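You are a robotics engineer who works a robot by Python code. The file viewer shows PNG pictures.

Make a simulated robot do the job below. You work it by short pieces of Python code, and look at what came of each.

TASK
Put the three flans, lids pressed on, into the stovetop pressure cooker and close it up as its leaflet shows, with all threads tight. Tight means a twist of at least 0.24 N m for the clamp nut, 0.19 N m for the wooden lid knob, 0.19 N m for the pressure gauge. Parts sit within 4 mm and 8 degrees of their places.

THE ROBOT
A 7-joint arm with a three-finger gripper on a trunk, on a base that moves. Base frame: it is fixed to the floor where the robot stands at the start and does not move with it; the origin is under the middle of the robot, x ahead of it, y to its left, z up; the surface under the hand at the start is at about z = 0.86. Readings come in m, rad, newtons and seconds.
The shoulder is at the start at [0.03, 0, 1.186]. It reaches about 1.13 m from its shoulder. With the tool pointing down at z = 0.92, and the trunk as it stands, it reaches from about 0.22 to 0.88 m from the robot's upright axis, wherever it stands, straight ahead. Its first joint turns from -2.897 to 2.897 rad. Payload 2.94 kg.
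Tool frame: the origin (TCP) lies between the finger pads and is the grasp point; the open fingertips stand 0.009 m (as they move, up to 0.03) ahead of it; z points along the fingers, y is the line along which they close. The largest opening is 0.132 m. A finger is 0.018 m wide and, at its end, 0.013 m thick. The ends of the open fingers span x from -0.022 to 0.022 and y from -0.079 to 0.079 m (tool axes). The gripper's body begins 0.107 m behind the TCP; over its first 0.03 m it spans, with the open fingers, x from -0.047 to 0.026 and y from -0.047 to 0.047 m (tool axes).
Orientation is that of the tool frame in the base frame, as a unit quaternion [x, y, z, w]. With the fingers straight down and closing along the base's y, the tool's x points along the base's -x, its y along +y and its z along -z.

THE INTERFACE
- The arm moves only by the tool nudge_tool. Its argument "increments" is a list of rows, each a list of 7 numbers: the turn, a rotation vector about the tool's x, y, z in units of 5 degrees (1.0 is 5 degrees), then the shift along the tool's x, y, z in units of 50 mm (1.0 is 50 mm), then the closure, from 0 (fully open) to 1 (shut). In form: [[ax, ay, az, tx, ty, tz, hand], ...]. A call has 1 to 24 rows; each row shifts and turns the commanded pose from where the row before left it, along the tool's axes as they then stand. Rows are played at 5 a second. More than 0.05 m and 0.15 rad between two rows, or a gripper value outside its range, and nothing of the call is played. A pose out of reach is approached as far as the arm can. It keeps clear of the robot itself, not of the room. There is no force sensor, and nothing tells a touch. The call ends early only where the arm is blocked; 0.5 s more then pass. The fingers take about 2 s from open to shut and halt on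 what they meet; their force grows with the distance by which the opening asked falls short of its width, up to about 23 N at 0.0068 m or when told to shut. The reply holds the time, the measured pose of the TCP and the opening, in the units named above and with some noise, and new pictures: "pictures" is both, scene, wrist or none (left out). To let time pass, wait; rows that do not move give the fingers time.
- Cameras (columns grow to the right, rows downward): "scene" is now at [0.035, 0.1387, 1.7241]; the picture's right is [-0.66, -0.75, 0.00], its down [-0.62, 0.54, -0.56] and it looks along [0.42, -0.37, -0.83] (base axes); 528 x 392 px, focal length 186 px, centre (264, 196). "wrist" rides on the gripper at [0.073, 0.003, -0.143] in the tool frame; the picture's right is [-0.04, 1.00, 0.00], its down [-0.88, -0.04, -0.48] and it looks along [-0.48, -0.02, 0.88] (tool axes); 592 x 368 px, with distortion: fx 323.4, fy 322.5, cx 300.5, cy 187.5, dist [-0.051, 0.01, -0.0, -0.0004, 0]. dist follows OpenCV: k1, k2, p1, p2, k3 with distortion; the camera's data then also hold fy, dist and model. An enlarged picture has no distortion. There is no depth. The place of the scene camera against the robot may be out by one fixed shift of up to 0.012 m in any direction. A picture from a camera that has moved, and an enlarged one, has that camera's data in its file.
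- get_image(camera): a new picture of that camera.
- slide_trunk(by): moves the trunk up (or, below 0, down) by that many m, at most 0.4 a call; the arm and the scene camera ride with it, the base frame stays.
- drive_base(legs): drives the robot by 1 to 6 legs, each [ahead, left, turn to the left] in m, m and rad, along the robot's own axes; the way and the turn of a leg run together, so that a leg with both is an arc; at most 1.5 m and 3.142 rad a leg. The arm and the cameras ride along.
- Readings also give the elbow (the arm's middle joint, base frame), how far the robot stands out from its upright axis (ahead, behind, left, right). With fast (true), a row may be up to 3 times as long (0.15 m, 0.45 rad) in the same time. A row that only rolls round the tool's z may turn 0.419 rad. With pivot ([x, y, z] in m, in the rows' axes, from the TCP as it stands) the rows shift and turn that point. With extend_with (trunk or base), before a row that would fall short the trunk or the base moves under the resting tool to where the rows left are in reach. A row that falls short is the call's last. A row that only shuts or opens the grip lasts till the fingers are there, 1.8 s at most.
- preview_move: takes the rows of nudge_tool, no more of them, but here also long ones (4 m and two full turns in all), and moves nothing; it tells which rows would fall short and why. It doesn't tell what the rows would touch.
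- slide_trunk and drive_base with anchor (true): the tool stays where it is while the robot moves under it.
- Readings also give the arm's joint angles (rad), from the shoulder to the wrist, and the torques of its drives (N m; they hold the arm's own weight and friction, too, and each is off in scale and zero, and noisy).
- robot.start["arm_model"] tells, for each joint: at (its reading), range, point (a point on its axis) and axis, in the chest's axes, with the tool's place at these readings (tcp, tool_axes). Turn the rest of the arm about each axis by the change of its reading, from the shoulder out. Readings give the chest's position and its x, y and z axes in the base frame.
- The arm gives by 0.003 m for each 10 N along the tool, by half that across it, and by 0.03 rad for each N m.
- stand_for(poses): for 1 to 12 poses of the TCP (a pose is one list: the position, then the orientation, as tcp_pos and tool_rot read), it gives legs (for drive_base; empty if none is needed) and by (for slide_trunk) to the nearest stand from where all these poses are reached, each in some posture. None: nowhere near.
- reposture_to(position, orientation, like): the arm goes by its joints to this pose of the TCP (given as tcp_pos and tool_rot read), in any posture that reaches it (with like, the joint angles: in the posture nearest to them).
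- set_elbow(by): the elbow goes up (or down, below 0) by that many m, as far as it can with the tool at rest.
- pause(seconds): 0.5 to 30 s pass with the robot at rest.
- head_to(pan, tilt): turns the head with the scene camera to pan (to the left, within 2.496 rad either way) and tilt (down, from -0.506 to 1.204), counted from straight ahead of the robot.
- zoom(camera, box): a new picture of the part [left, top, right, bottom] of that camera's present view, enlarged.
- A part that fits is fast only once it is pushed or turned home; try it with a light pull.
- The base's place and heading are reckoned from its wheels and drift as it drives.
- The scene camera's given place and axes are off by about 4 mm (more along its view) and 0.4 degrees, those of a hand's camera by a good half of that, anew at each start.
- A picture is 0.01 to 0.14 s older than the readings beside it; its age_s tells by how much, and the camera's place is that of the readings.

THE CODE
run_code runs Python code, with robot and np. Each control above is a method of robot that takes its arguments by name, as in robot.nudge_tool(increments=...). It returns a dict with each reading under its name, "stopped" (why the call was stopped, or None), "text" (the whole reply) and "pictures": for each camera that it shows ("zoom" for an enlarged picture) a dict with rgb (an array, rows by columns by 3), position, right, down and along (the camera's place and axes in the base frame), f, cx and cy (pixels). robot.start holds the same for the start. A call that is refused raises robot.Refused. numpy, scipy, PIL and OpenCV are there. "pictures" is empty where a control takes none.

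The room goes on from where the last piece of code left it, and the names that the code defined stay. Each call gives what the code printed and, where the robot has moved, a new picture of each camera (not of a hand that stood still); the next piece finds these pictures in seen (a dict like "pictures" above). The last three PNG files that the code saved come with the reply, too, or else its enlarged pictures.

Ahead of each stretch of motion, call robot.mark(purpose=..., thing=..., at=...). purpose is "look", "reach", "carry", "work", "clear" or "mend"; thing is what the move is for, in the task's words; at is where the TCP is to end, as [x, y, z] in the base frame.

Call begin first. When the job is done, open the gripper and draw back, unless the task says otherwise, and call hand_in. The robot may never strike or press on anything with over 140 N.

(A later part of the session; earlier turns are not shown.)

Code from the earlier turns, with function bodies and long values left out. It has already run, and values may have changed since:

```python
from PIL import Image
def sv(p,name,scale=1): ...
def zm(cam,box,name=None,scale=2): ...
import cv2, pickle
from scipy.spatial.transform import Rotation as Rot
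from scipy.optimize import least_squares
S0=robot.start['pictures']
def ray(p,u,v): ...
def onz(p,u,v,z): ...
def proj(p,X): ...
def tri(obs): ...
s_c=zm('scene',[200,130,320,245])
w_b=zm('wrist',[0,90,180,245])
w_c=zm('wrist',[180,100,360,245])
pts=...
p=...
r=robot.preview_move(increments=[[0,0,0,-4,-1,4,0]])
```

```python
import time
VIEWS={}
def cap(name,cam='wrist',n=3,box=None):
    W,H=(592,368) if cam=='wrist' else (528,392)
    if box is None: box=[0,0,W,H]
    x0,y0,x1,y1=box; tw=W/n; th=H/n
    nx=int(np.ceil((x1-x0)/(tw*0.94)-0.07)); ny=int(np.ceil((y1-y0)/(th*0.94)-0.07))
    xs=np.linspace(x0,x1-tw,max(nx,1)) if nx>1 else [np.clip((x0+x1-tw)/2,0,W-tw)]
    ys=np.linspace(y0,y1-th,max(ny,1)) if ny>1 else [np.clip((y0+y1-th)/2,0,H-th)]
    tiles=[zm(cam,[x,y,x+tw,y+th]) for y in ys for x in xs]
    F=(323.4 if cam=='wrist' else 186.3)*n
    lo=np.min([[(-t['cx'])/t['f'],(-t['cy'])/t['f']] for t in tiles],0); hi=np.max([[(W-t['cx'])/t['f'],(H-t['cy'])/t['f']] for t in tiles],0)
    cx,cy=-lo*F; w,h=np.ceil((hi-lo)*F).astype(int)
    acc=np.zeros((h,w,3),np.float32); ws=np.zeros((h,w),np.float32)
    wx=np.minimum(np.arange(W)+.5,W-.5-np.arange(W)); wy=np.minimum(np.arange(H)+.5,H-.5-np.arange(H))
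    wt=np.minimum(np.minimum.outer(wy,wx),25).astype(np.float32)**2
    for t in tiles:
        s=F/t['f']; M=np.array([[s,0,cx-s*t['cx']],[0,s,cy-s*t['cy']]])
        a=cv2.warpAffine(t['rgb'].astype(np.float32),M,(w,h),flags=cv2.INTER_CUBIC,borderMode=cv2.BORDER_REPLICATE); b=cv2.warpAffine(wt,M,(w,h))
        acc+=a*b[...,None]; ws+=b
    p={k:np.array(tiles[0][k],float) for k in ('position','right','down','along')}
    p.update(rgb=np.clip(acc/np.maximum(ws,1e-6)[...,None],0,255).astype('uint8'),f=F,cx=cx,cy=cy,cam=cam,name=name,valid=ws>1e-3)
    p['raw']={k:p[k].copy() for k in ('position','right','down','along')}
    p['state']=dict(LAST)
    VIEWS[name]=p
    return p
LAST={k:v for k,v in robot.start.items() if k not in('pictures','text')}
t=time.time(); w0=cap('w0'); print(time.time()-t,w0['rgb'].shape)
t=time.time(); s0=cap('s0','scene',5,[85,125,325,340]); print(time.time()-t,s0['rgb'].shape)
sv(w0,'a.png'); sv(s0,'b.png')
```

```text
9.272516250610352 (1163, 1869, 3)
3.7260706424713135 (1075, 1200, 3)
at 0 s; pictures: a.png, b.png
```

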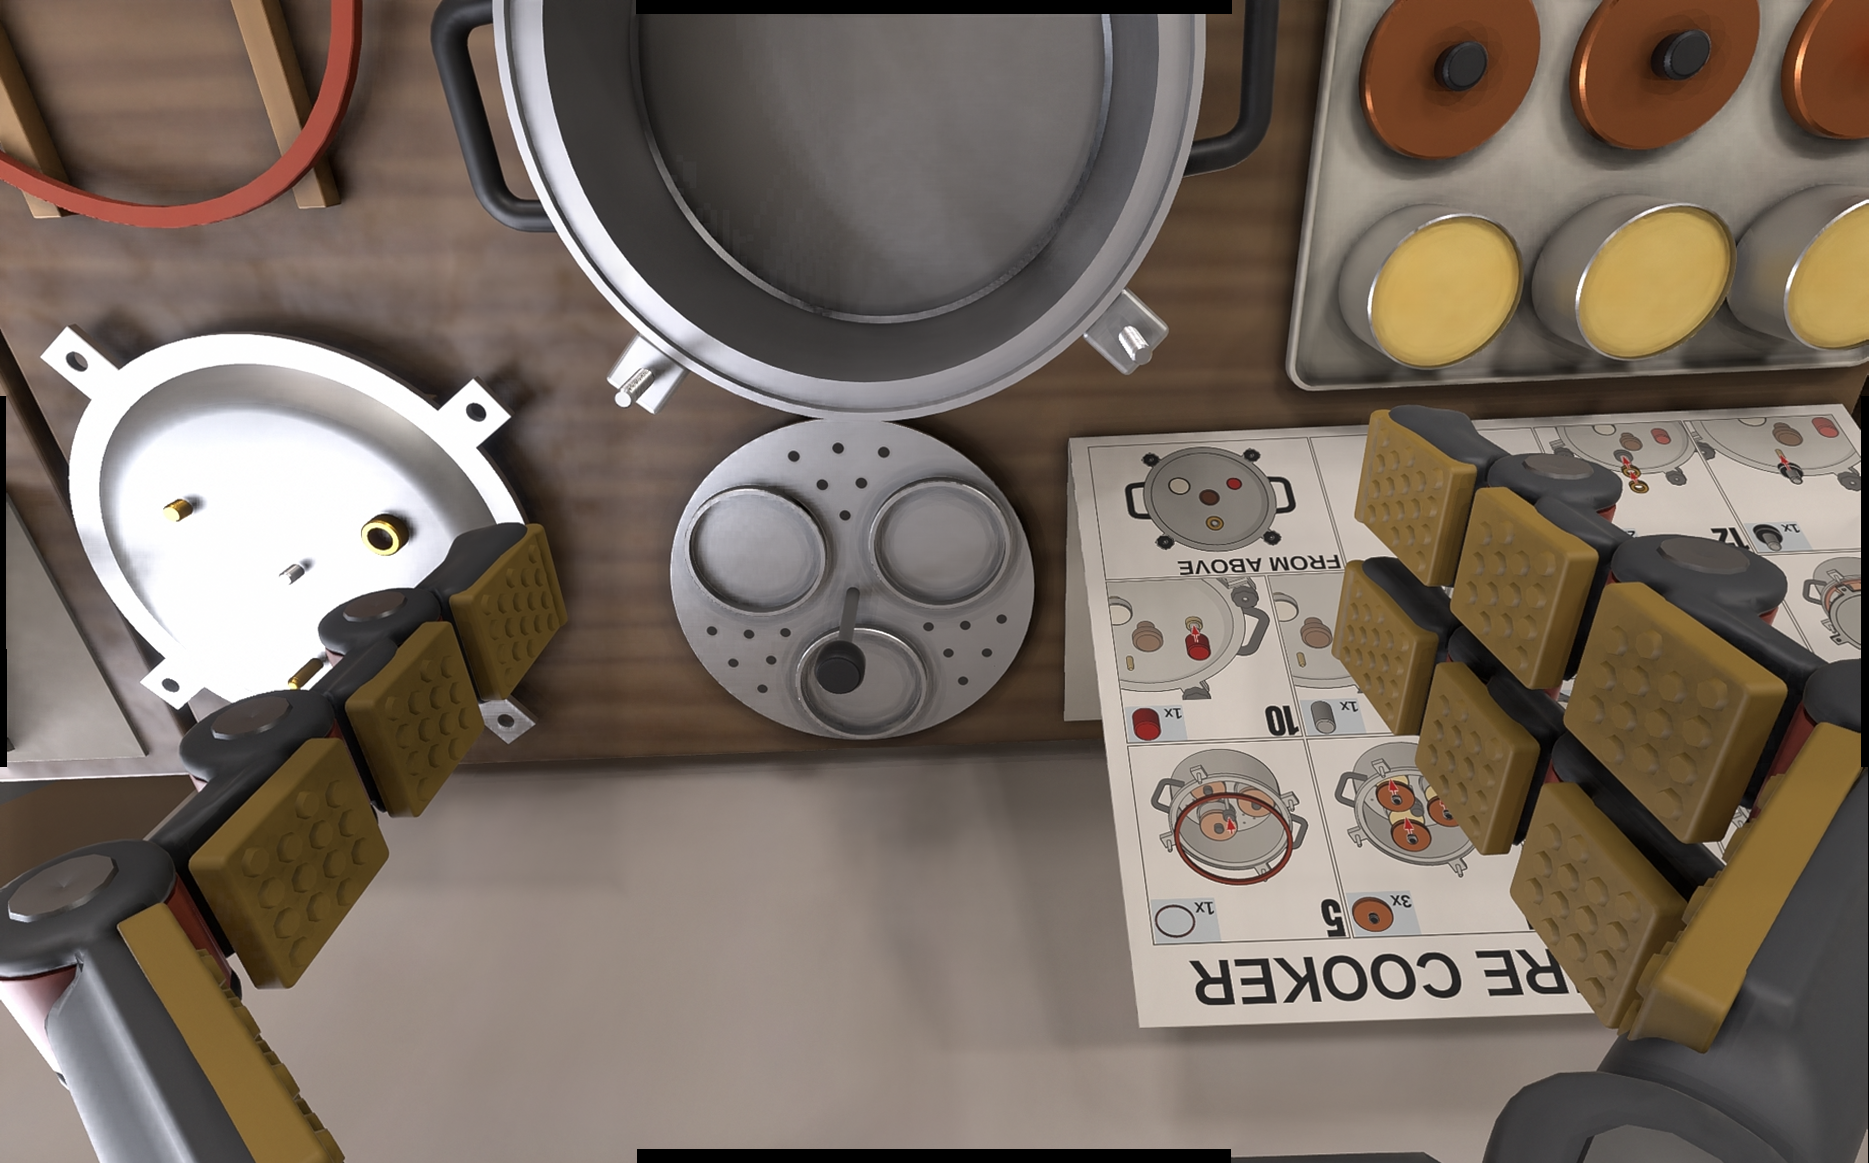

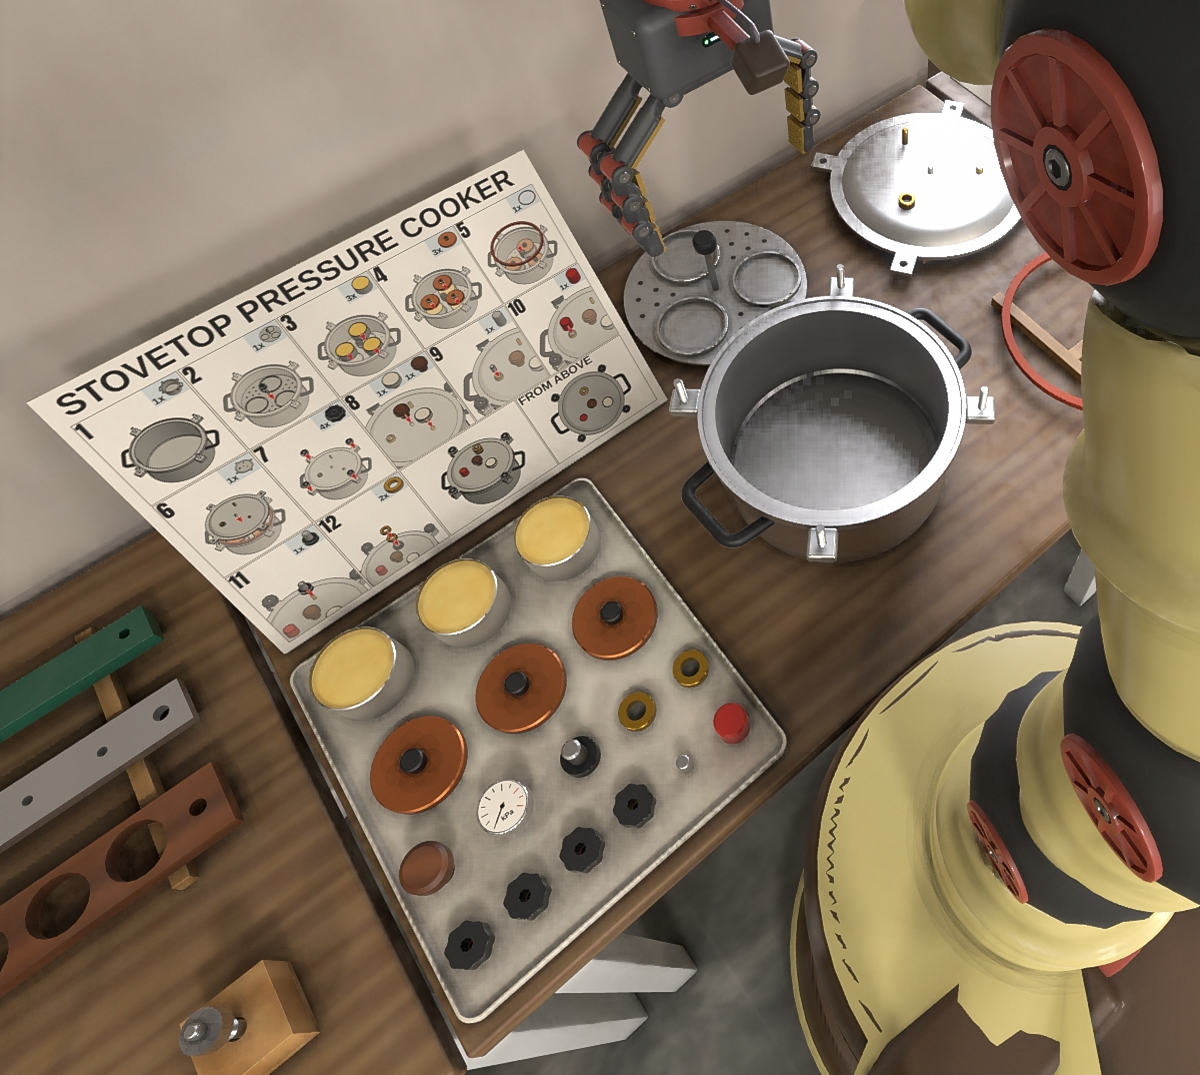

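```python
def ortho(p,z,xr,yr,res=0.0005,grid=0.05,lab=True):
    # picture: up=+x, left=+y
    xs=np.arange(xr[1],xr[0],-res); ys=np.arange(yr[1],yr[0],-res)
    X,Y=np.meshgrid(xs,ys,indexing='ij'); uv=proj(p,np.stack([X,Y,np.full_like(X,z)],-1)).astype(np.float32)
    im=cv2.remap(p['rgb'],uv[...,0],uv[...,1],cv2.INTER_CUBIC)
    if grid:
        ov=im.copy()
        for x in np.arange(np.ceil(xr[0]/grid)*grid,xr[1],grid):
            r=int(round((xr[1]-x)/res)); cv2.line(ov,(0,r),(im.shape[1],r),(0,255,255),1); cv2.putText(im,'%.3f'%x,(2,r-3),0,0.45,(0,255,0),1); cv2.putText(ov,'%.3f'%x,(2,r-3),0,0.45,(0,255,0),1)
        for y in np.arange(np.ceil(yr[0]/grid)*grid,yr[1],grid):
            c=int(round((yr[1]-y)/res)); cv2.line(ov,(c,0),(c,im.shape[0]),(0,255,255),1); cv2.putText(im,'%.3f'%y,(c+2,12),0,0.45,(0,255,0),1); cv2.putText(ov,'%.3f'%y,(c+2,12),0,0.45,(0,255,0),1)
        im=cv2.addWeighted(im,0.65,ov,0.35,0)
    return im
def save(im,name): Image.fromarray(im).save(name)
save(ortho(w0,0.87,(0.3,0.85),(-0.65,0.4),0.0007),'a.png')
save(ortho(s0,0.87,(0.2,0.85),(-0.65,0.45),0.0007),'b.png')
def Rz(a): return Rot.from_euler('z',a).as_matrix()
RD=np.diag([-1.,1,-1])
def Rdown(yaw_deg): return Rz(np.radians(yaw_deg))@RD
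CMD={'p':np.array([0.4896,-0.0921,1.2391]),'R':RD.copy(),'g':0.0}
def meas():
    return np.array(LAST['tcp_pos']),Rot.from_quat(LAST['tool_rot']).as_matrix()
def yawof(R): return np.degrees(np.arctan2(-R[0,1],R[1,1]))
def rows_for(poses):
    p,R=CMD['p'].copy(),CMD['R'].copy(); rows=[]
    for (q,Q,g) in poses:
        w=Rot.from_matrix(R.T@Q).as_rotvec(); t=R.T@(q-p)
        rows.append([*(np.degrees(w)/5),*(t/0.05),float(np.clip(g,0,1))]); p,R=q,Q
    return [[float(v) for v in r] for r in rows]
LOG=[]
def report(r,quiet=False):
    LAST.update({k:v for k,v in r.items() if k not in('pictures','text')}); LOG.append((dict(LAST),{k:np.copy(v) for k,v in CMD.items()}))
    p,R=meas(); e=Rot.from_matrix(R@CMD['R'].T).as_rotvec()
    if not quiet or r['stopped']:
        print('t=%.1f'%r['clock'],'p',p,'err mm',np.round((p-CMD['p'])*1e3,1),'rot err deg',np.round(np.degrees(e),2),'yaw %.1f'%yawof(R),'open %.4f'%r['opening'],'q7 %.2f'%r['joint angles'][6],'tq',r['joint torques'],'STOP: '+str(r['stopped']) if r['stopped'] else '')
def play(poses,quiet=False,**kw):
    for i in range(0,len(poses),24):
        ch=poses[i:i+24]
        r=robot.nudge_tool(increments=rows_for(ch),**kw)
        CMD.update(p=ch[-1][0].copy(),R=ch[-1][1].copy(),g=ch[-1][2]); report(r,quiet)
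        if r['stopped']: print(r['text']); return r
    return r
def path(wps,R=None,g=None,v=0.04,w=0.13,blend=0.04,gspan=(0,1),rspan=(0,1),ease=True,nmin=1):
    # wps: list of points; corners are rounded; turn and closure run along the way
    P=[CMD['p']]+[np.array(x,float) for x in wps]; pts=[P[0]]
    for i in range(1,len(P)-1):
        a,b=P[i-1]-P[i],P[i+1]-P[i]; la,lb=np.linalg.norm(a),np.linalg.norm(b)
        if la<1e-6 or lb<1e-6: continue
        A=P[i]+a/la*min(blend,la*(0.5 if i>1 else 0.7)); B=P[i]+b/lb*min(blend,lb*(0.5 if i<len(P)-2 else 0.7))
        for s in np.linspace(0,1,12): pts.append((1-s)**2*A+2*s*(1-s)*P[i]+s*s*B)
    pts.append(P[-1]); pts=np.array(pts); L=np.r_[0,np.cumsum(np.linalg.norm(np.diff(pts,axis=0),axis=1))]
    R0=CMD['R']; R1=R0 if R is None else R; rv=Rot.from_matrix(R1@R0.T).as_rotvec(); g0=CMD['g']; g1=g0 if g is None else g
    n=max(nmin,int(np.ceil(L[-1]/v-1e-9)),int(np.ceil(np.linalg.norm(rv)/w/(rspan[1]-rspan[0]))))
    st=np.ones(n)
    if ease and n>=2: st=np.r_[0.45,np.ones(n-1),0.55,0.25]
    S=np.cumsum(st)/st.sum(); out=[]
    for s in S:
        q=np.array([np.interp(s*L[-1],L,pts[:,k]) for k in range(3)]) if L[-1]>1e-9 else P[0].copy()
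        fr=np.clip((s-rspan[0])/(rspan[1]-rspan[0]),0,1); fg=np.clip((s-gspan[0])/(gspan[1]-gspan[0]),0,1)
        out.append((q,Rot.from_rotvec(rv*fr).as_matrix()@R0,g0+(g1-g0)*fg))
    return out
def go(wps,quiet=False,**kw): return play(path(wps,**kw),quiet)
def gof(opening): return float(np.clip(1-opening/0.132,0,1))
def grip(g,quiet=False): return play([(CMD['p'],CMD['R'],g)],quiet)
def mark(purpose,thing,at): robot.mark(purpose=purpose,thing=thing,at=[float(x) for x in at])
print(onz(w0,852,591,0.87),onz(w0,838,674,0.95))
```

```text
[ 0.6868 -0.1592  0.87  ] [ 0.6939 -0.1602  0.95  ]
at 0 s; pictures: a.png, b.png
```

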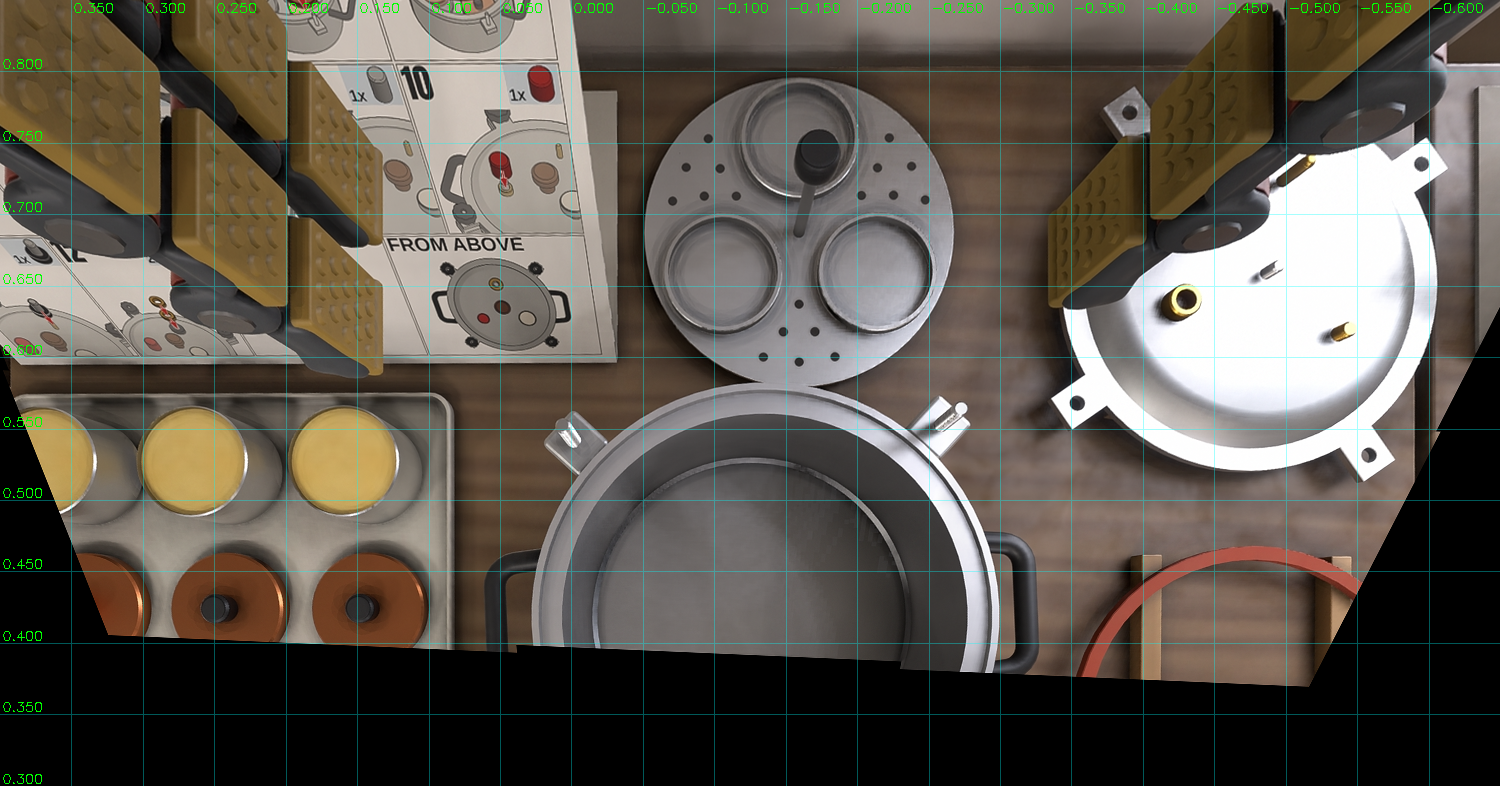

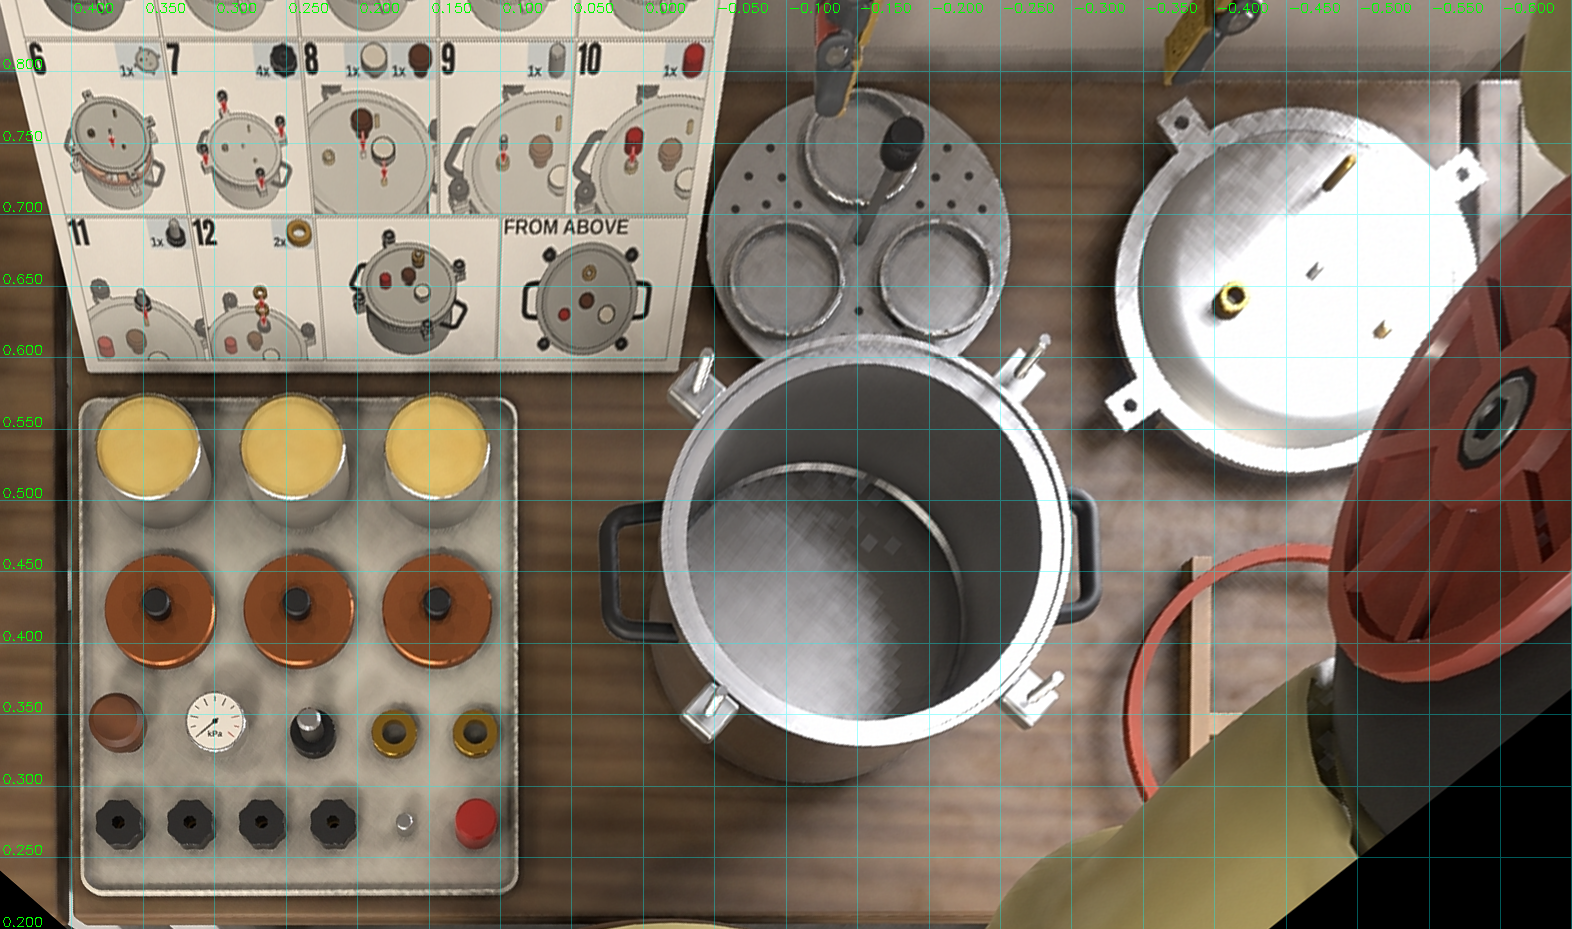

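```python
mark('reach','rack (trivet) by its knob',[0.686,-0.158,0.97])
r=go([[0.64,-0.147,1.10]],g=gof(0.055),v=0.03)
print(r['text'])
w1=cap('w1'); sv(w1,'a.png')
```

```text
t=3.2 p [ 0.6398 -0.1489  1.103 ] err mm [-0.2 -1.9  3. ] rot err deg [-0.23  0.   -0.11] yaw -0.1 open 0.0546 q7 -0.23 tq [0.27, -28.87, -22.1, -12.77, -0.01, 0.14, 0.29] 
clock: 3.2
tcp_pos: [0.6398, -0.1489, 1.103]
tool_rot: [0.001, 1.0, -0.002, 0.0]
opening: 0.0546
joint angles: [0.237, 0.342, 0.312, 1.449, -0.003, 1.031, -0.234]
joint torques: [0.27, -28.87, -22.1, -12.77, -0.01, 0.14, 0.29]
elbow: [0.268, -0.0567, 1.5485]
joints allow a turn about the tool's z of: [3.142, -2.618]
trunk travel left (down, up): [-0.25, 0.29]
robot x, y, heading: [0.0008, 0.0019, 0.005]
stands out: [0.697, 0.27, 0.27, 0.27]
chest position: [0.0054, 0.0009, 1.1838]
chest axes: [[1.0, 0.0, -0.0049], [0.0, 1.0, 0.0002], [0.0049, -0.0002, 1.0]]
head pan, tilt: [-0.717, 0.969]
at 3 s; pictures: scene, wrist, a.png
```

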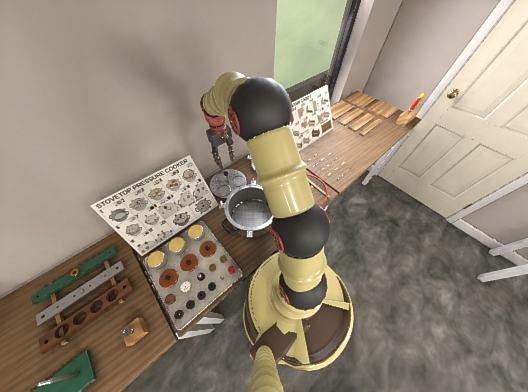

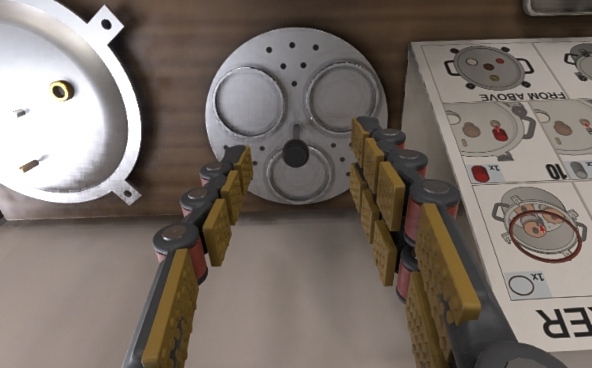

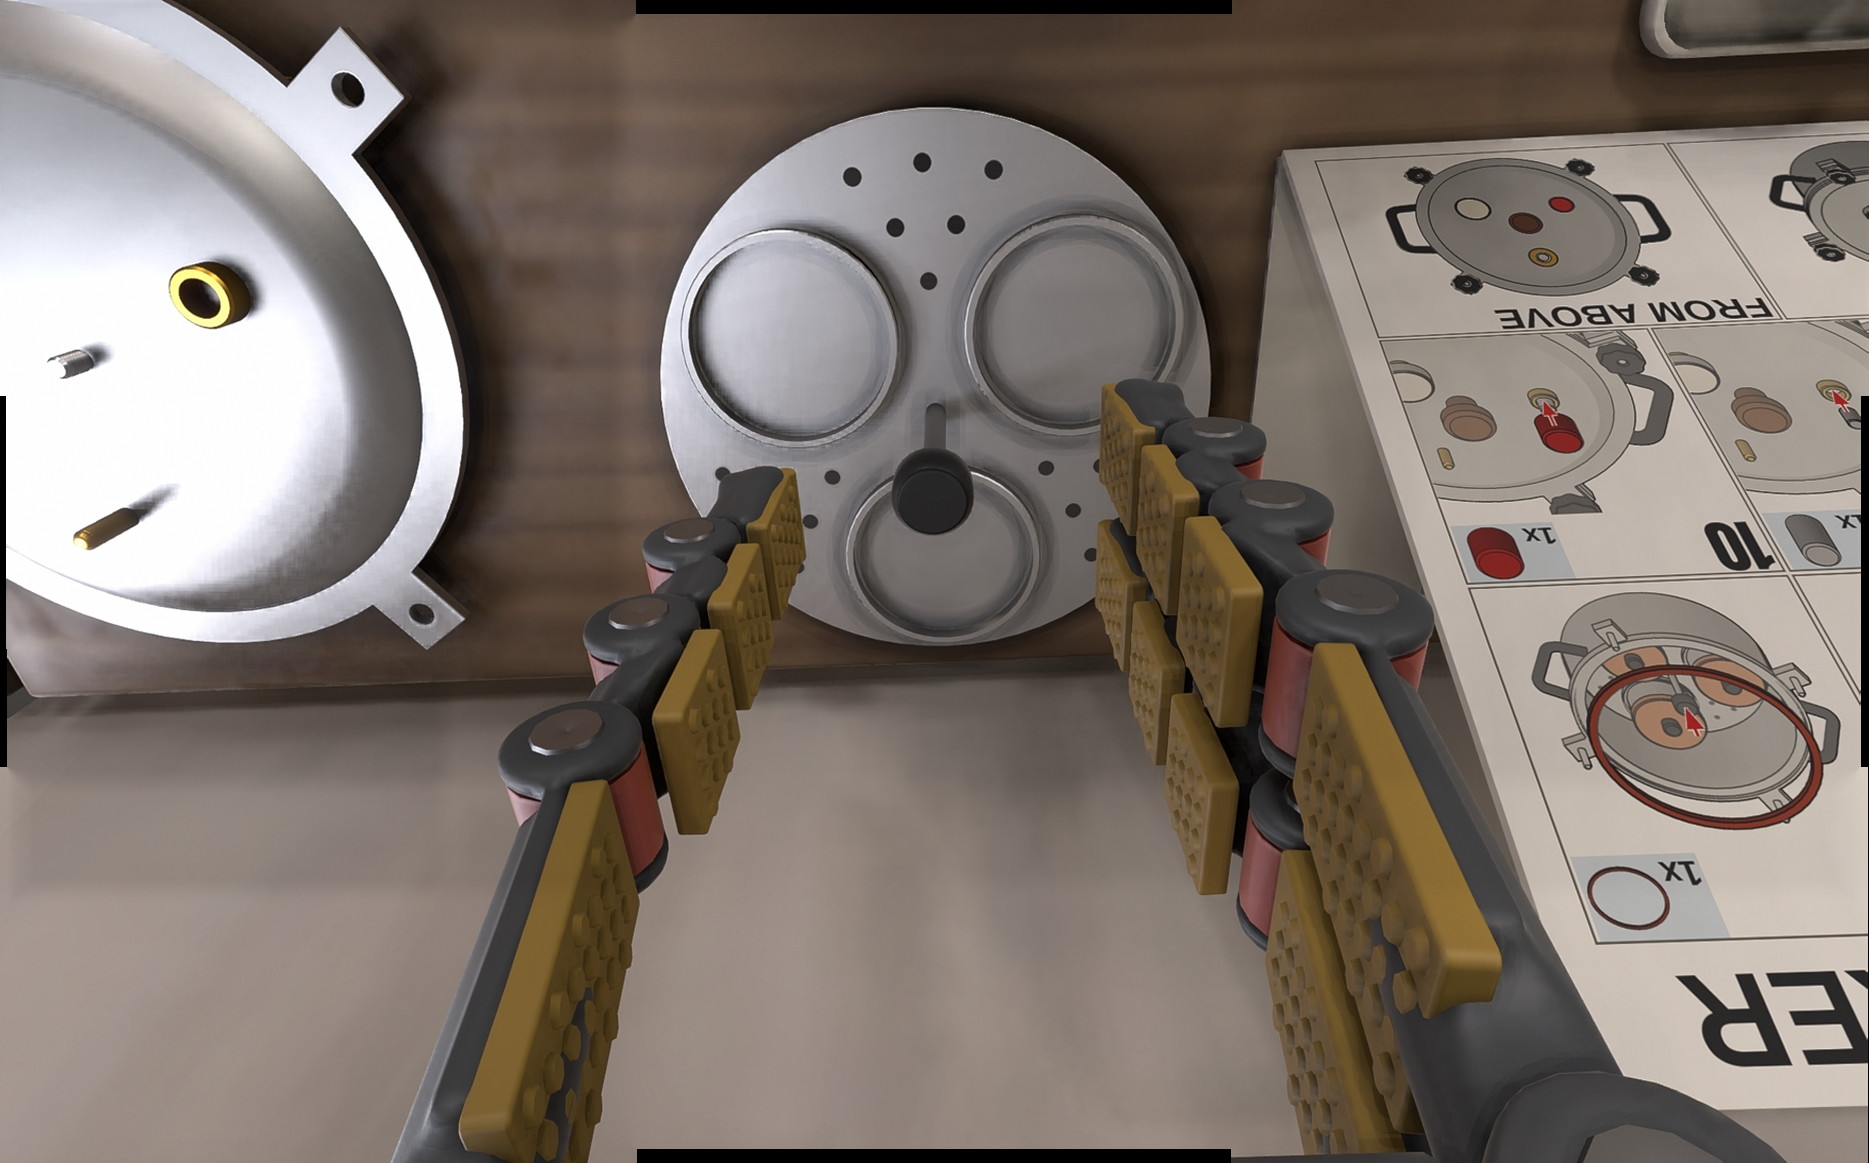

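```python
def blob(p,u,v,r=14,dark=True):
    g=p['rgb'].astype(np.float32).mean(2); 
    for it in range(3):
        x0,y0=int(round(u))-r,int(round(v))-r; a=g[y0:y0+2*r+1,x0:x0+2*r+1]
        if not dark: a=255-a
        yy,xx=np.mgrid[:2*r+1,:2*r+1]; d=np.hypot(xx-r,yy-r)
        bg=np.median(a[(d>r-2)&(d<=r)]); fg=np.median(a[d<2.5])
        w=np.clip(((bg-a)/(bg-fg)-0.3)/0.4,0,1)*(d<=r)
        u,v=x0+(w*xx).sum()/w.sum(),y0+(w*yy).sum()/w.sum()
    return u,v
H0=[(793,456),(838,448),(883,452),(822,484),(861,483),(845,515),(786,632),(928,626),(948,652),(771,660)]
H1=[(852,177),(922,162),(993,169),(895,227),(956,224),(928,281),(832,477),(1046,468),(1073,510),(810,521)]
TR={}
for i,(a,b) in enumerate(zip(H0,H1)):
    a=blob(w0,*a,10); b=blob(w1,*b,12); TR['rh%d'%i]=[('w0',*a),('w1',*b)]
    print(i,*tri([(w0,*a),(w1,*b)]))
for k,a,b in [('knobtop',(838,674),(932,498)),('lidNL',(476,412),(347,89)),('lidFL',(506,721),(421,614)),('socket',(380,538),(198,294)),('vent',(294,682),(80,541)),('ctr',(285,577),(55,368)),('leaf',(1069,437),(1283,150))]:
    print(k,*tri([(w0,*a),(w1,*b)]))
def toolcam(p):
    s=p['state']; P=np.array(s['tcp_pos']); R=Rot.from_quat(s['tool_rot']).as_matrix()
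    q=dict(p); q['position']=R.T@(p['position']-P)
    for k in('right','down','along'): q[k]=R.T@p[k]
    return q
for p in (w0,w1):
    q=toolcam(p); print(q['position'],q['right'],q['along'])
def onplane(p,u,v,ax,val):
    o,d=ray(p,u,v); return o+d*(val-o[ax])/d[ax]
q=toolcam(w1)
for nm,u,v,x in [('near finger',1103,386,.022),('far finger',1096,607,-.022),('thumb+',795,470,.009),('thumb-',805,570,-.009)]:
    print(nm,onplane(q,u,v,0,x))
zm('wrist',[225,110,385,210],'a.png')
```

```text
0 [ 0.5972 -0.182   0.8798] [0.0004 0.0004]
1 [ 0.5936 -0.1574  0.8799] [0.0004 0.0004]
2 [ 0.597  -0.1327  0.88  ] [0.0004 0.0004]
3 [ 0.6145 -0.1682  0.8796] [0.0004 0.0004]
4 [ 0.6144 -0.1465  0.8798] [0.0004 0.0004]
5 [ 0.6335 -0.1574  0.8795] [0.0004 0.0004]
6 [ 0.7091 -0.2006  0.8777] [0.0004 0.0004]
7 [ 0.7079 -0.1142  0.8795] [0.0005 0.0005]
8 [ 0.7265 -0.1031  0.8802] [0.0006 0.0006]
9 [ 0.7306 -0.2135  0.8735] [0.0004 0.0004]
knobtop [ 0.6821 -0.1568  0.9688] [0.0004 0.0004]
lidNL [ 0.5628 -0.3442  0.8884] [0. 0.]
lidFL [ 0.7602 -0.3805  0.8871] [0.0002 0.0002]
socket [ 0.6208 -0.4     0.915 ] [0. 0.]
vent [ 0.7039 -0.4721  0.924 ] [0.001 0.001]
ctr [ 0.6435 -0.462   0.912 ] [0.0007 0.0007]
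leaf [ 0.5957 -0.031   0.8727] [0.0007 0.0007]
[ 0.0722  0.0021 -0.1425] [-0.0429  0.9991  0.0011] [-0.4729 -0.0213  0.8808]
[ 0.0731  0.0032 -0.144 ] [-0.0427  0.9991  0.0012] [-0.4743 -0.0213  0.8801]
near finger [0.022  0.0289 0.0282]
far finger [-0.022   0.0286  0.0252]
thumb+ [ 0.009  -0.0282  0.0263]
thumb- [-0.009  -0.0276  0.0205]
at 3 s; pictures: a.png
```

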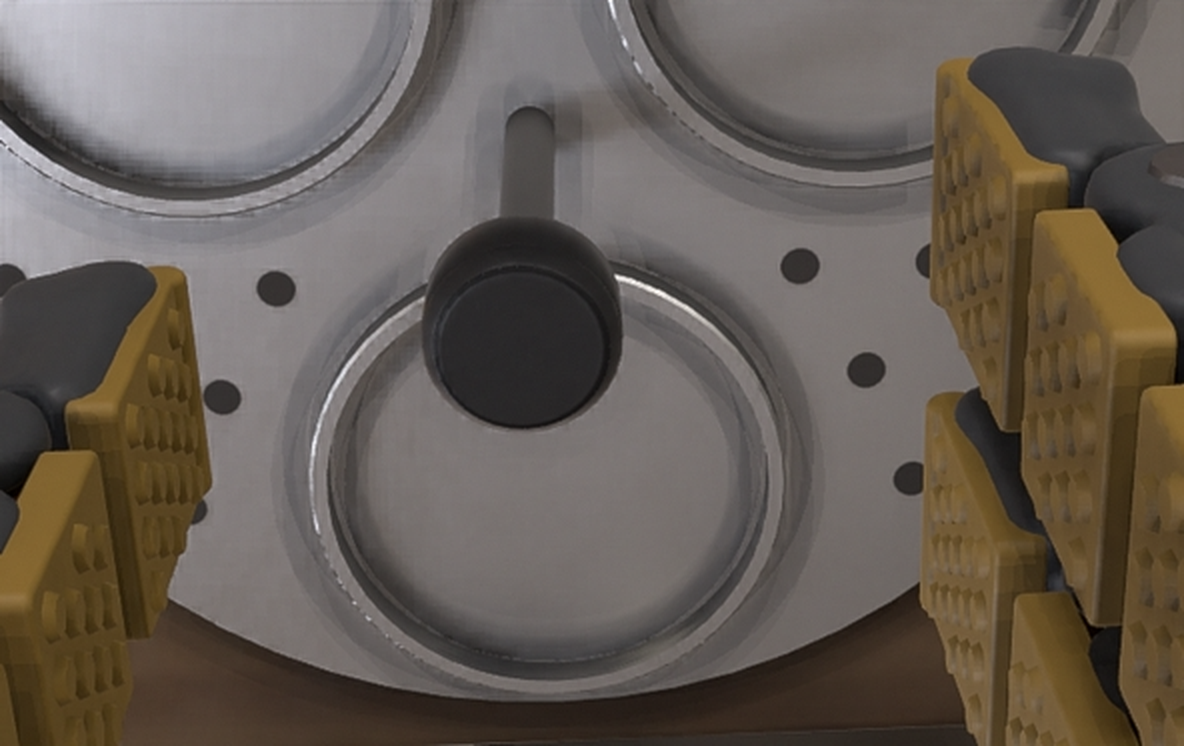

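```python
from scipy.ndimage import map_coordinates, gaussian_filter, gaussian_filter1d
def gray(p):
    if 'G' not in p: p['G']=np.stack([gaussian_filter(p['rgb'][...,k].astype(np.float32),0.8) for k in range(3)],-1)
    return p['G']
def circ(c,r,a): return np.stack([c[0]+r*np.cos(a),c[1]+r*np.sin(a),np.full_like(a,c[2])],-1)
def edges(p,c,r,arcs=((0,360),),search=6,pol=0,step=3,ch=None,thr=2.0):
    a=np.radians(np.concatenate([np.arange(x,y,step) for x,y in arcs]).astype(float))
    uv=proj(p,circ(c,r,a)); t=proj(p,circ(c,r,a+1e-3))-uv; t/=np.linalg.norm(t,axis=1)[:,None]
    n=np.stack([t[:,1],-t[:,0]],1); n*=np.sign(((proj(p,circ(c,r*1.01,a))-uv)*n).sum(1))[:,None]
    G=gray(p); s=np.arange(-search-1,search+1.01,0.25); out=[]
    for u,nn,tt in zip(uv,n,t):
        P=u[None,None]+s[:,None,None]*nn+np.arange(-2,3)[None,:,None]*tt
        if P[...,0].min()<3 or P[...,1].min()<3 or P[...,0].max()>G.shape[1]-4 or P[...,1].max()>G.shape[0]-4: continue
        if 'valid' in p and not p['valid'][P[...,1].astype(int),P[...,0].astype(int)].all(): continue
        pr=np.stack([map_coordinates(G[...,k],[P[...,1],P[...,0]],order=1).mean(1) for k in range(3)],1)
        d=gaussian_filter1d(pr,2,axis=0,order=1,mode='nearest')*4
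        w=np.ones(3)/3 if ch is None else np.array(ch,float)
        m=np.linalg.norm(d,axis=1)/1.73 if (pol==0 and ch is None) else (np.abs(d@w) if pol==0 else pol*(d@w))
        i=4+np.argmax(m[4:-4])
        if m[i]<thr or i==4 or i==len(s)-5: continue
        dd=0.5*(m[i-1]-m[i+1])/(m[i-1]-2*m[i]+m[i+1]-1e-9); out.append(u+(s[i]+dd*0.25)*nn)
    return np.array(out).reshape(-1,2)
def rays(p,uv):
    d=((uv[:,0]-p['cx'])/p['f'])[:,None]*p['right']+((uv[:,1]-p['cy'])/p['f'])[:,None]*p['down']+p['along']
    return d
def cres(p,uv,c,r):
    d=rays(p,uv); s=(c[2]-p['position'][2])/d[:,2]; X=p['position']+d*s[:,None]
    return (np.hypot(X[:,0]-c[0],X[:,1]-c[1])-r)/s*p['f']
def fitc(obs,c,r,fix='',search=(8,4,3),show=None,name='',**kw):
    # obs: list of view or (view,arcs); fix: letters of x,y,z,r held
    x=np.array([*c,r],float); free=[i for i,k in enumerate('xyzr') if k not in fix]
    obs=[o if isinstance(o,tuple) else (o,((0,360),)) for o in obs]
    for sr in search:
        E=[edges(p,x[:3],x[3],arcs,sr,**kw) for p,arcs in obs]
        def f(y):
            z=x.copy(); z[free]=y
            return np.concatenate([cres(p,e,z[:3],z[3]) for (p,_),e in zip(obs,E)])
        so=least_squares(f,x[free],loss='cauchy',f_scale=max(0.6,sr/5),x_scale=1e-3); x[free]=so.x
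    res=f(x[free]); print(name,'c',np.round(x[:3],4),'r %.4f'%x[3],'n',[len(e) for e in E],'med|res| %.2f px'%np.median(np.abs(res)),'inl %.2f'%np.mean(np.abs(res)<1.2))
    fitc.E=[(p['name'],e) for (p,_),e in zip(obs,E)]
    return x
def overlay(p,circles=(),pts=(),box=None,scale=1,name='a.png',lines=()):
    im=p['rgb']
    if box is None: box=[0,0,im.shape[1],im.shape[0]]
    box=[max(0,int(box[0])),max(0,int(box[1])),min(im.shape[1],int(box[2])),min(im.shape[0],int(box[3]))]
    im=cv2.resize(im[box[1]:box[3],box[0]:box[2]],None,fx=scale,fy=scale,interpolation=cv2.INTER_CUBIC)
    T=lambda uv:((uv-box[:2]+0.5)*scale-0.5)
    cols=[(0,255,0),(255,0,255),(0,255,255),(255,255,0),(255,0,0),(0,128,255)]
    for i,x in enumerate(circles):
        for u in T(proj(p,circ(x[:3],x[3],np.linspace(0,2*np.pi,60 if x[3]>0.012 else 24,endpoint=False)))): cv2.circle(im,(int(u[0]*16),int(u[1]*16)),16,cols[i%6],-1,cv2.LINE_AA,4)
    for i,X in enumerate(pts):
        u=T(proj(p,X)); cv2.drawMarker(im,(int(round(u[0])),int(round(u[1]))),cols[i%6],cv2.MARKER_CROSS,12,1)
    for i,(A,B) in enumerate(lines):
        u=T(proj(p,A));v=T(proj(p,B)); cv2.line(im,(int(u[0]*16),int(u[1]*16)),(int(v[0]*16),int(v[1]*16)),cols[i%6],1,cv2.LINE_AA,4)
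    if name: save(im,name)
    return im
def around(p,X,R):
    u=proj(p,X); s=R*p['f']/np.dot(np.array(X)-p['position'],p['along']); return [u[0]-s,u[1]-s,u[0]+s,u[1]+s]
rk=fitc([(w0,((20,150),(210,340))),(w1,((75,285),(-40,40)))],[0.6835,-0.1574,0.88],0.106,name='rack',pol=-1)
pi_=fitc([w0],[0.419,-0.126,0.974],0.113,fix='z',name='pot inner',pol=1)
po=fitc([w0],[0.419,-0.126,0.978],0.129,fix='z',name='pot outer',pol=-1)
overlay(w0,[rk,pi_,po],box=[400,0,1350,780],name='a.png')
overlay(s0,[rk,pi_,po],box=[600,180,1050,600],scale=2,name='b.png')
```

```text
rack c [ 0.6832 -0.157   0.8799] r 0.1064 n [88, 92] med|res| 0.38 px inl 0.85
pot inner c [ 0.4185 -0.1259  0.974 ] r 0.1131 n [67] med|res| 0.06 px inl 1.00
pot outer c [ 0.4185 -0.1259  0.978 ] r 0.1292 n [65] med|res| 0.07 px inl 0.98
at 3 s; pictures: a.png, b.png
```

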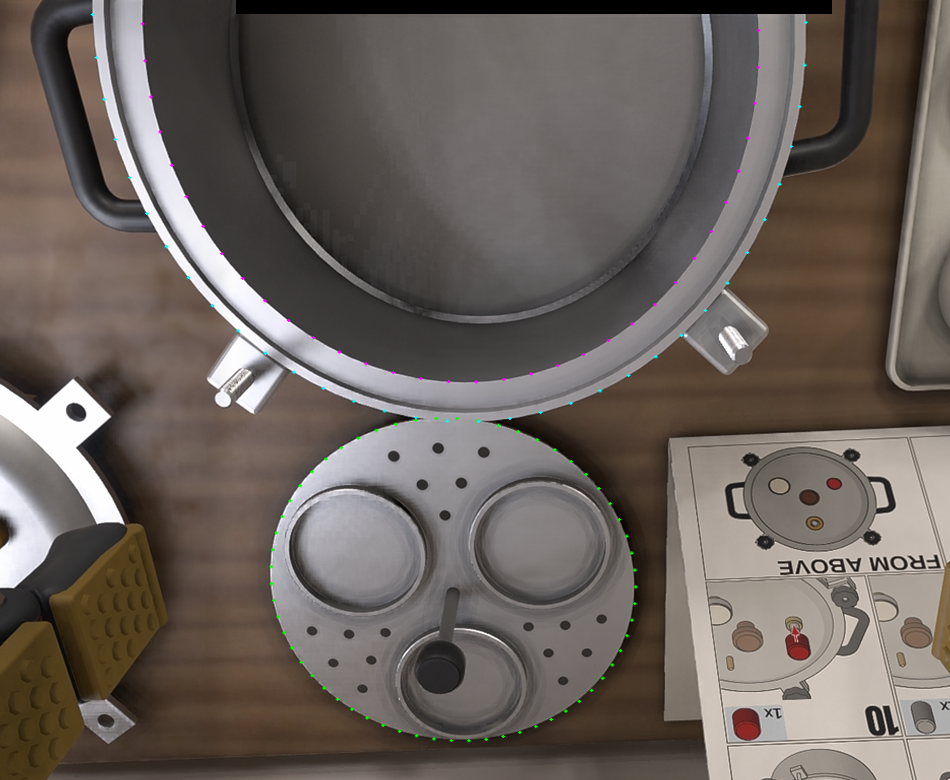

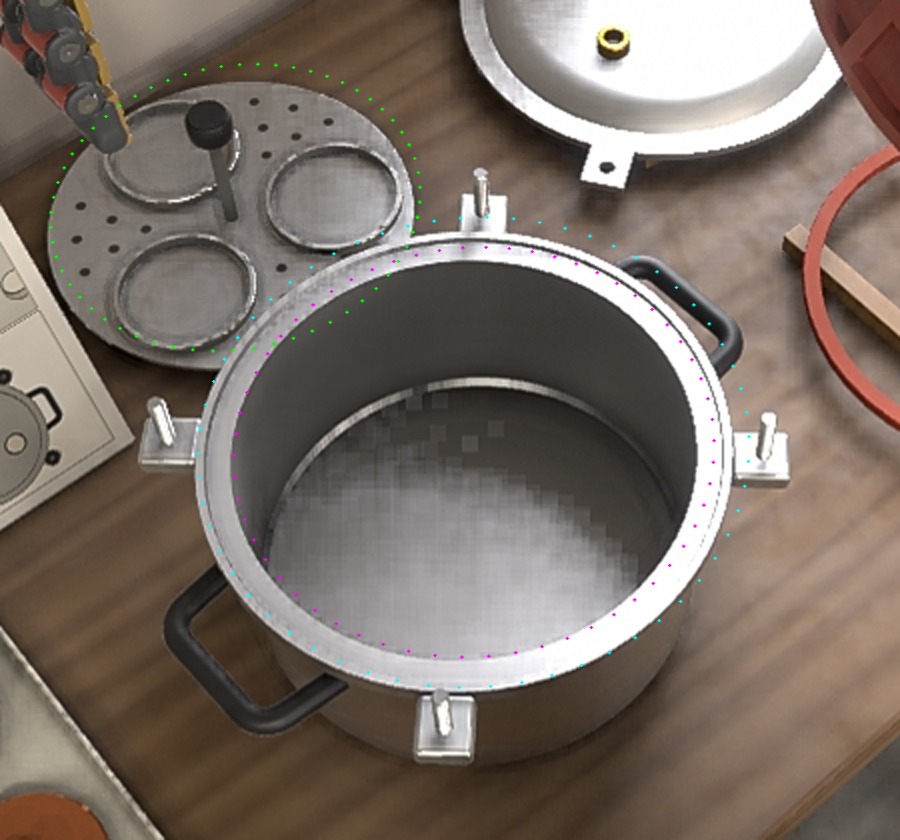

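```python
MOUNT=[]
def camR(p):
    M=np.stack([p['right'],p['down'],p['along']],1); U,_,V=np.linalg.svd(M); return U@V
def addmount(p,s):
    P=np.array(s['tcp_pos']); R=Rot.from_quat(s['tool_rot']).as_matrix()
    MOUNT.append((R.T@(np.array(p['position'])-P),R.T@camR(p)))
for p in (w0,w1): addmount(p['raw'],p['state'])
def mount():
    t=np.mean([m[0] for m in MOUNT],0); t=np.clip(t,np.array([.073,.003,-.143])-.0005,np.array([.073,.003,-.143])+.0005)
    return t,Rot.from_matrix([m[1] for m in MOUNT]).mean().as_matrix()
def toolpose(raw):
    t,M=mount(); R=camR(raw)@M.T; return np.array(raw['position'])-R@t,R
NOW={}
def meas(): return NOW['p'].copy(),NOW['R'].copy()
def report(r,quiet=False):
    LAST.update({k:v for k,v in r.items() if k not in('pictures','text')})
    pw=robot.get_image(camera='wrist')['pictures']['wrist']; addmount(pw,LAST)
    NOW['p'],NOW['R']=toolpose(pw); NOW['pic']=pw
    p,R=meas(); e=Rot.from_matrix(R@CMD['R'].T).as_rotvec()
    LOG.append((dict(LAST),{k:np.copy(v) for k,v in CMD.items()},p,R))
    if not quiet or r['stopped']:
        print('t=%.1f'%r['clock'],'p',p,'err',np.round((p-CMD['p'])*1e3,1),'rd',np.round((np.array(r['tcp_pos'])-p)*1e3,1),'rot',np.round(np.degrees(e),2),'yaw %.1f'%yawof(R),'open %.4f'%r['opening'],'q7 %.2f'%r['joint angles'][6],'tq',r['joint torques'],'STOP: '+str(r['stopped']) if r['stopped'] else '')
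r=go([[0.683,-0.156,1.03],[0.683,-0.156,0.973]],g=gof(0.045),v=0.025)
w2=cap('w2',box=[150,0,450,250]); sv(w2,'a.png')
print(LAST['chest position'])
```

```text
t=5.1 p [ 0.6824 -0.1569  0.9759] err [-0.6 -0.9  2.9] rd [ 0.1  1.9 -0.5] rot [ 0.26 -0.16 -0.2 ] yaw -0.2 open 0.0456 q7 -0.24 tq [1.36, -32.91, -22.61, -12.52, 0.12, 0.02, 0.14] 
[0.0071, -0.0001, 1.1849]
at 5 s; pictures: scene, wrist, a.png
```

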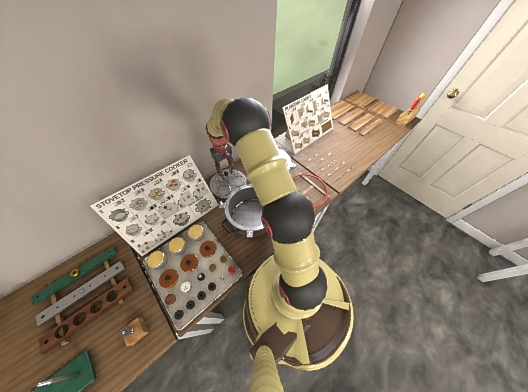

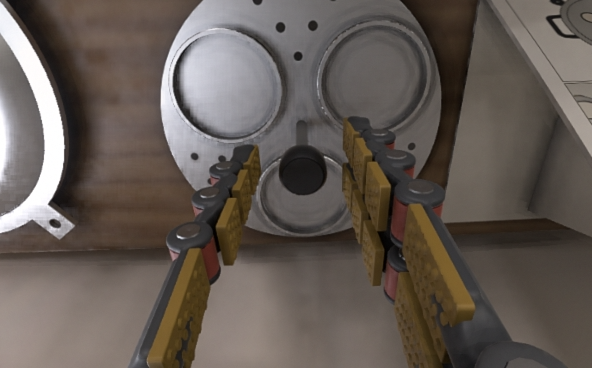

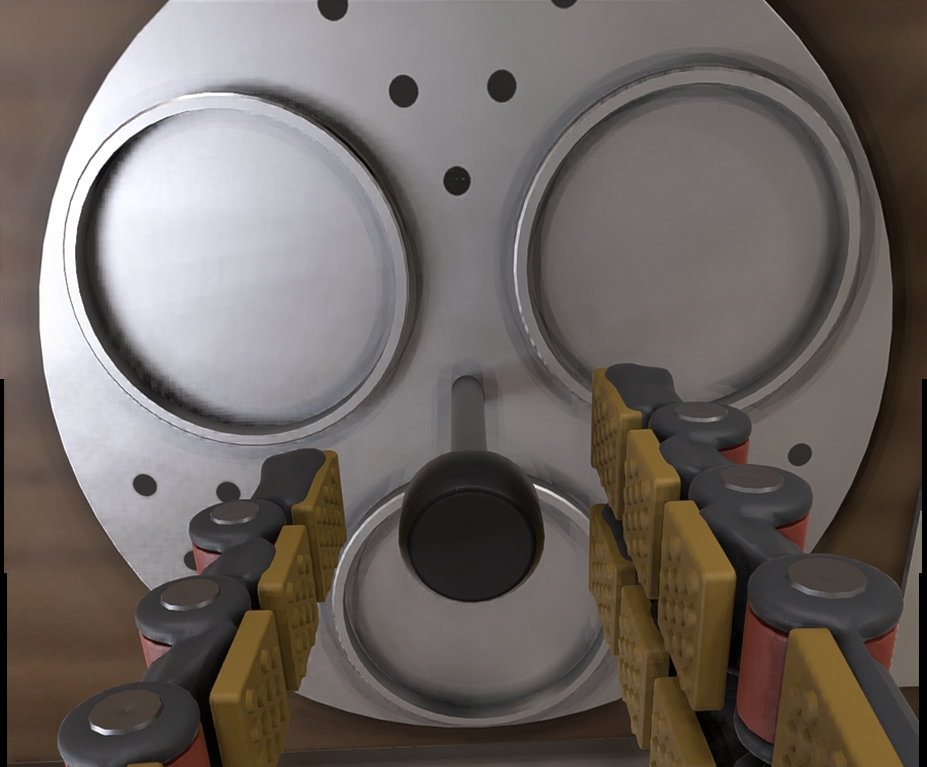

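```python
CMD['p']=CMD['p']+np.array([-.0005,-.0009,.0027])
rk=fitc([(w0,((20,150),(210,340))),(w1,((75,285),(-40,40))),(w2,((50,140),(220,310),(-25,25)))],rk[:3],rk[3],name='rack',pol=-1)
for nm,a,b,c in [('h3',TR['rh3'][0],TR['rh3'][1],(403,90)),('h4',TR['rh4'][0],TR['rh4'][1],(501,86)),('h5',TR['rh5'][0],TR['rh5'][1],(457,180))]:
    c=blob(w2,*c,20); TR['r'+nm].append(('w2',*c))
    print(nm,tri([(w0,*a[1:]),(w1,*b[1:])])[0],tri([(w1,*b[1:]),(w2,*c)])[0],*tri([(w0,*a[1:]),(w1,*b[1:]),(w2,*c)]))
W=[]
for ang in (120,240,0):
    c=rk[:3]+0.0608*np.array([np.cos(np.radians(ang)),np.sin(np.radians(ang)),0]); c[2]=0.886
    W.append(fitc([w1,w2],c,0.0375,name='well %d'%ang,search=(4,3,2)))
kn=fitc([(w0,((-70,70),)),(w1,((-70,70),)),(w2,((-60,60),))],[0.683,-0.157,0.967],0.0115,name='knob',pol=1,search=(5,3,2))
overlay(w2,[rk,*W,kn],name='a.png',scale=1.5)
print(toolcam(w2)['position'])
```

```text
rack c [ 0.6834 -0.1571  0.8795] r 0.1066 n [88, 92, 51] med|res| 0.55 px inl 0.74
h3 [ 0.6145 -0.1682  0.8796] [ 0.6164 -0.1685  0.8665] [ 0.6155 -0.1683  0.8767] [0.0007 0.0006 0.0007]
h4 [ 0.6144 -0.1465  0.8798] [ 0.6162 -0.1459  0.868 ] [ 0.6154 -0.1464  0.8771] [0.0008 0.0006 0.0008]
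h5 [ 0.6335 -0.1574  0.8795] [ 0.6365 -0.1572  0.8642] [ 0.6346 -0.1573  0.8769] [0.0008 0.0005 0.0008]
well 120 c [ 0.6532 -0.1042  0.8852] r 0.0374 n [107, 30] med|res| 0.10 px inl 0.93
well 240 c [ 0.6543 -0.2104  0.8819] r 0.0378 n [119, 46] med|res| 0.13 px inl 0.89
well 0 c [ 0.7413 -0.1566  0.8923] r 0.0366 n [110, 79] med|res| 0.23 px inl 0.84
knob c [ 0.6847 -0.1572  0.9645] r 0.0119 n [47, 36, 8] med|res| 0.36 px inl 0.84
[ 0.0729  0.0006 -0.1439]
at 5 s; pictures: a.png
```

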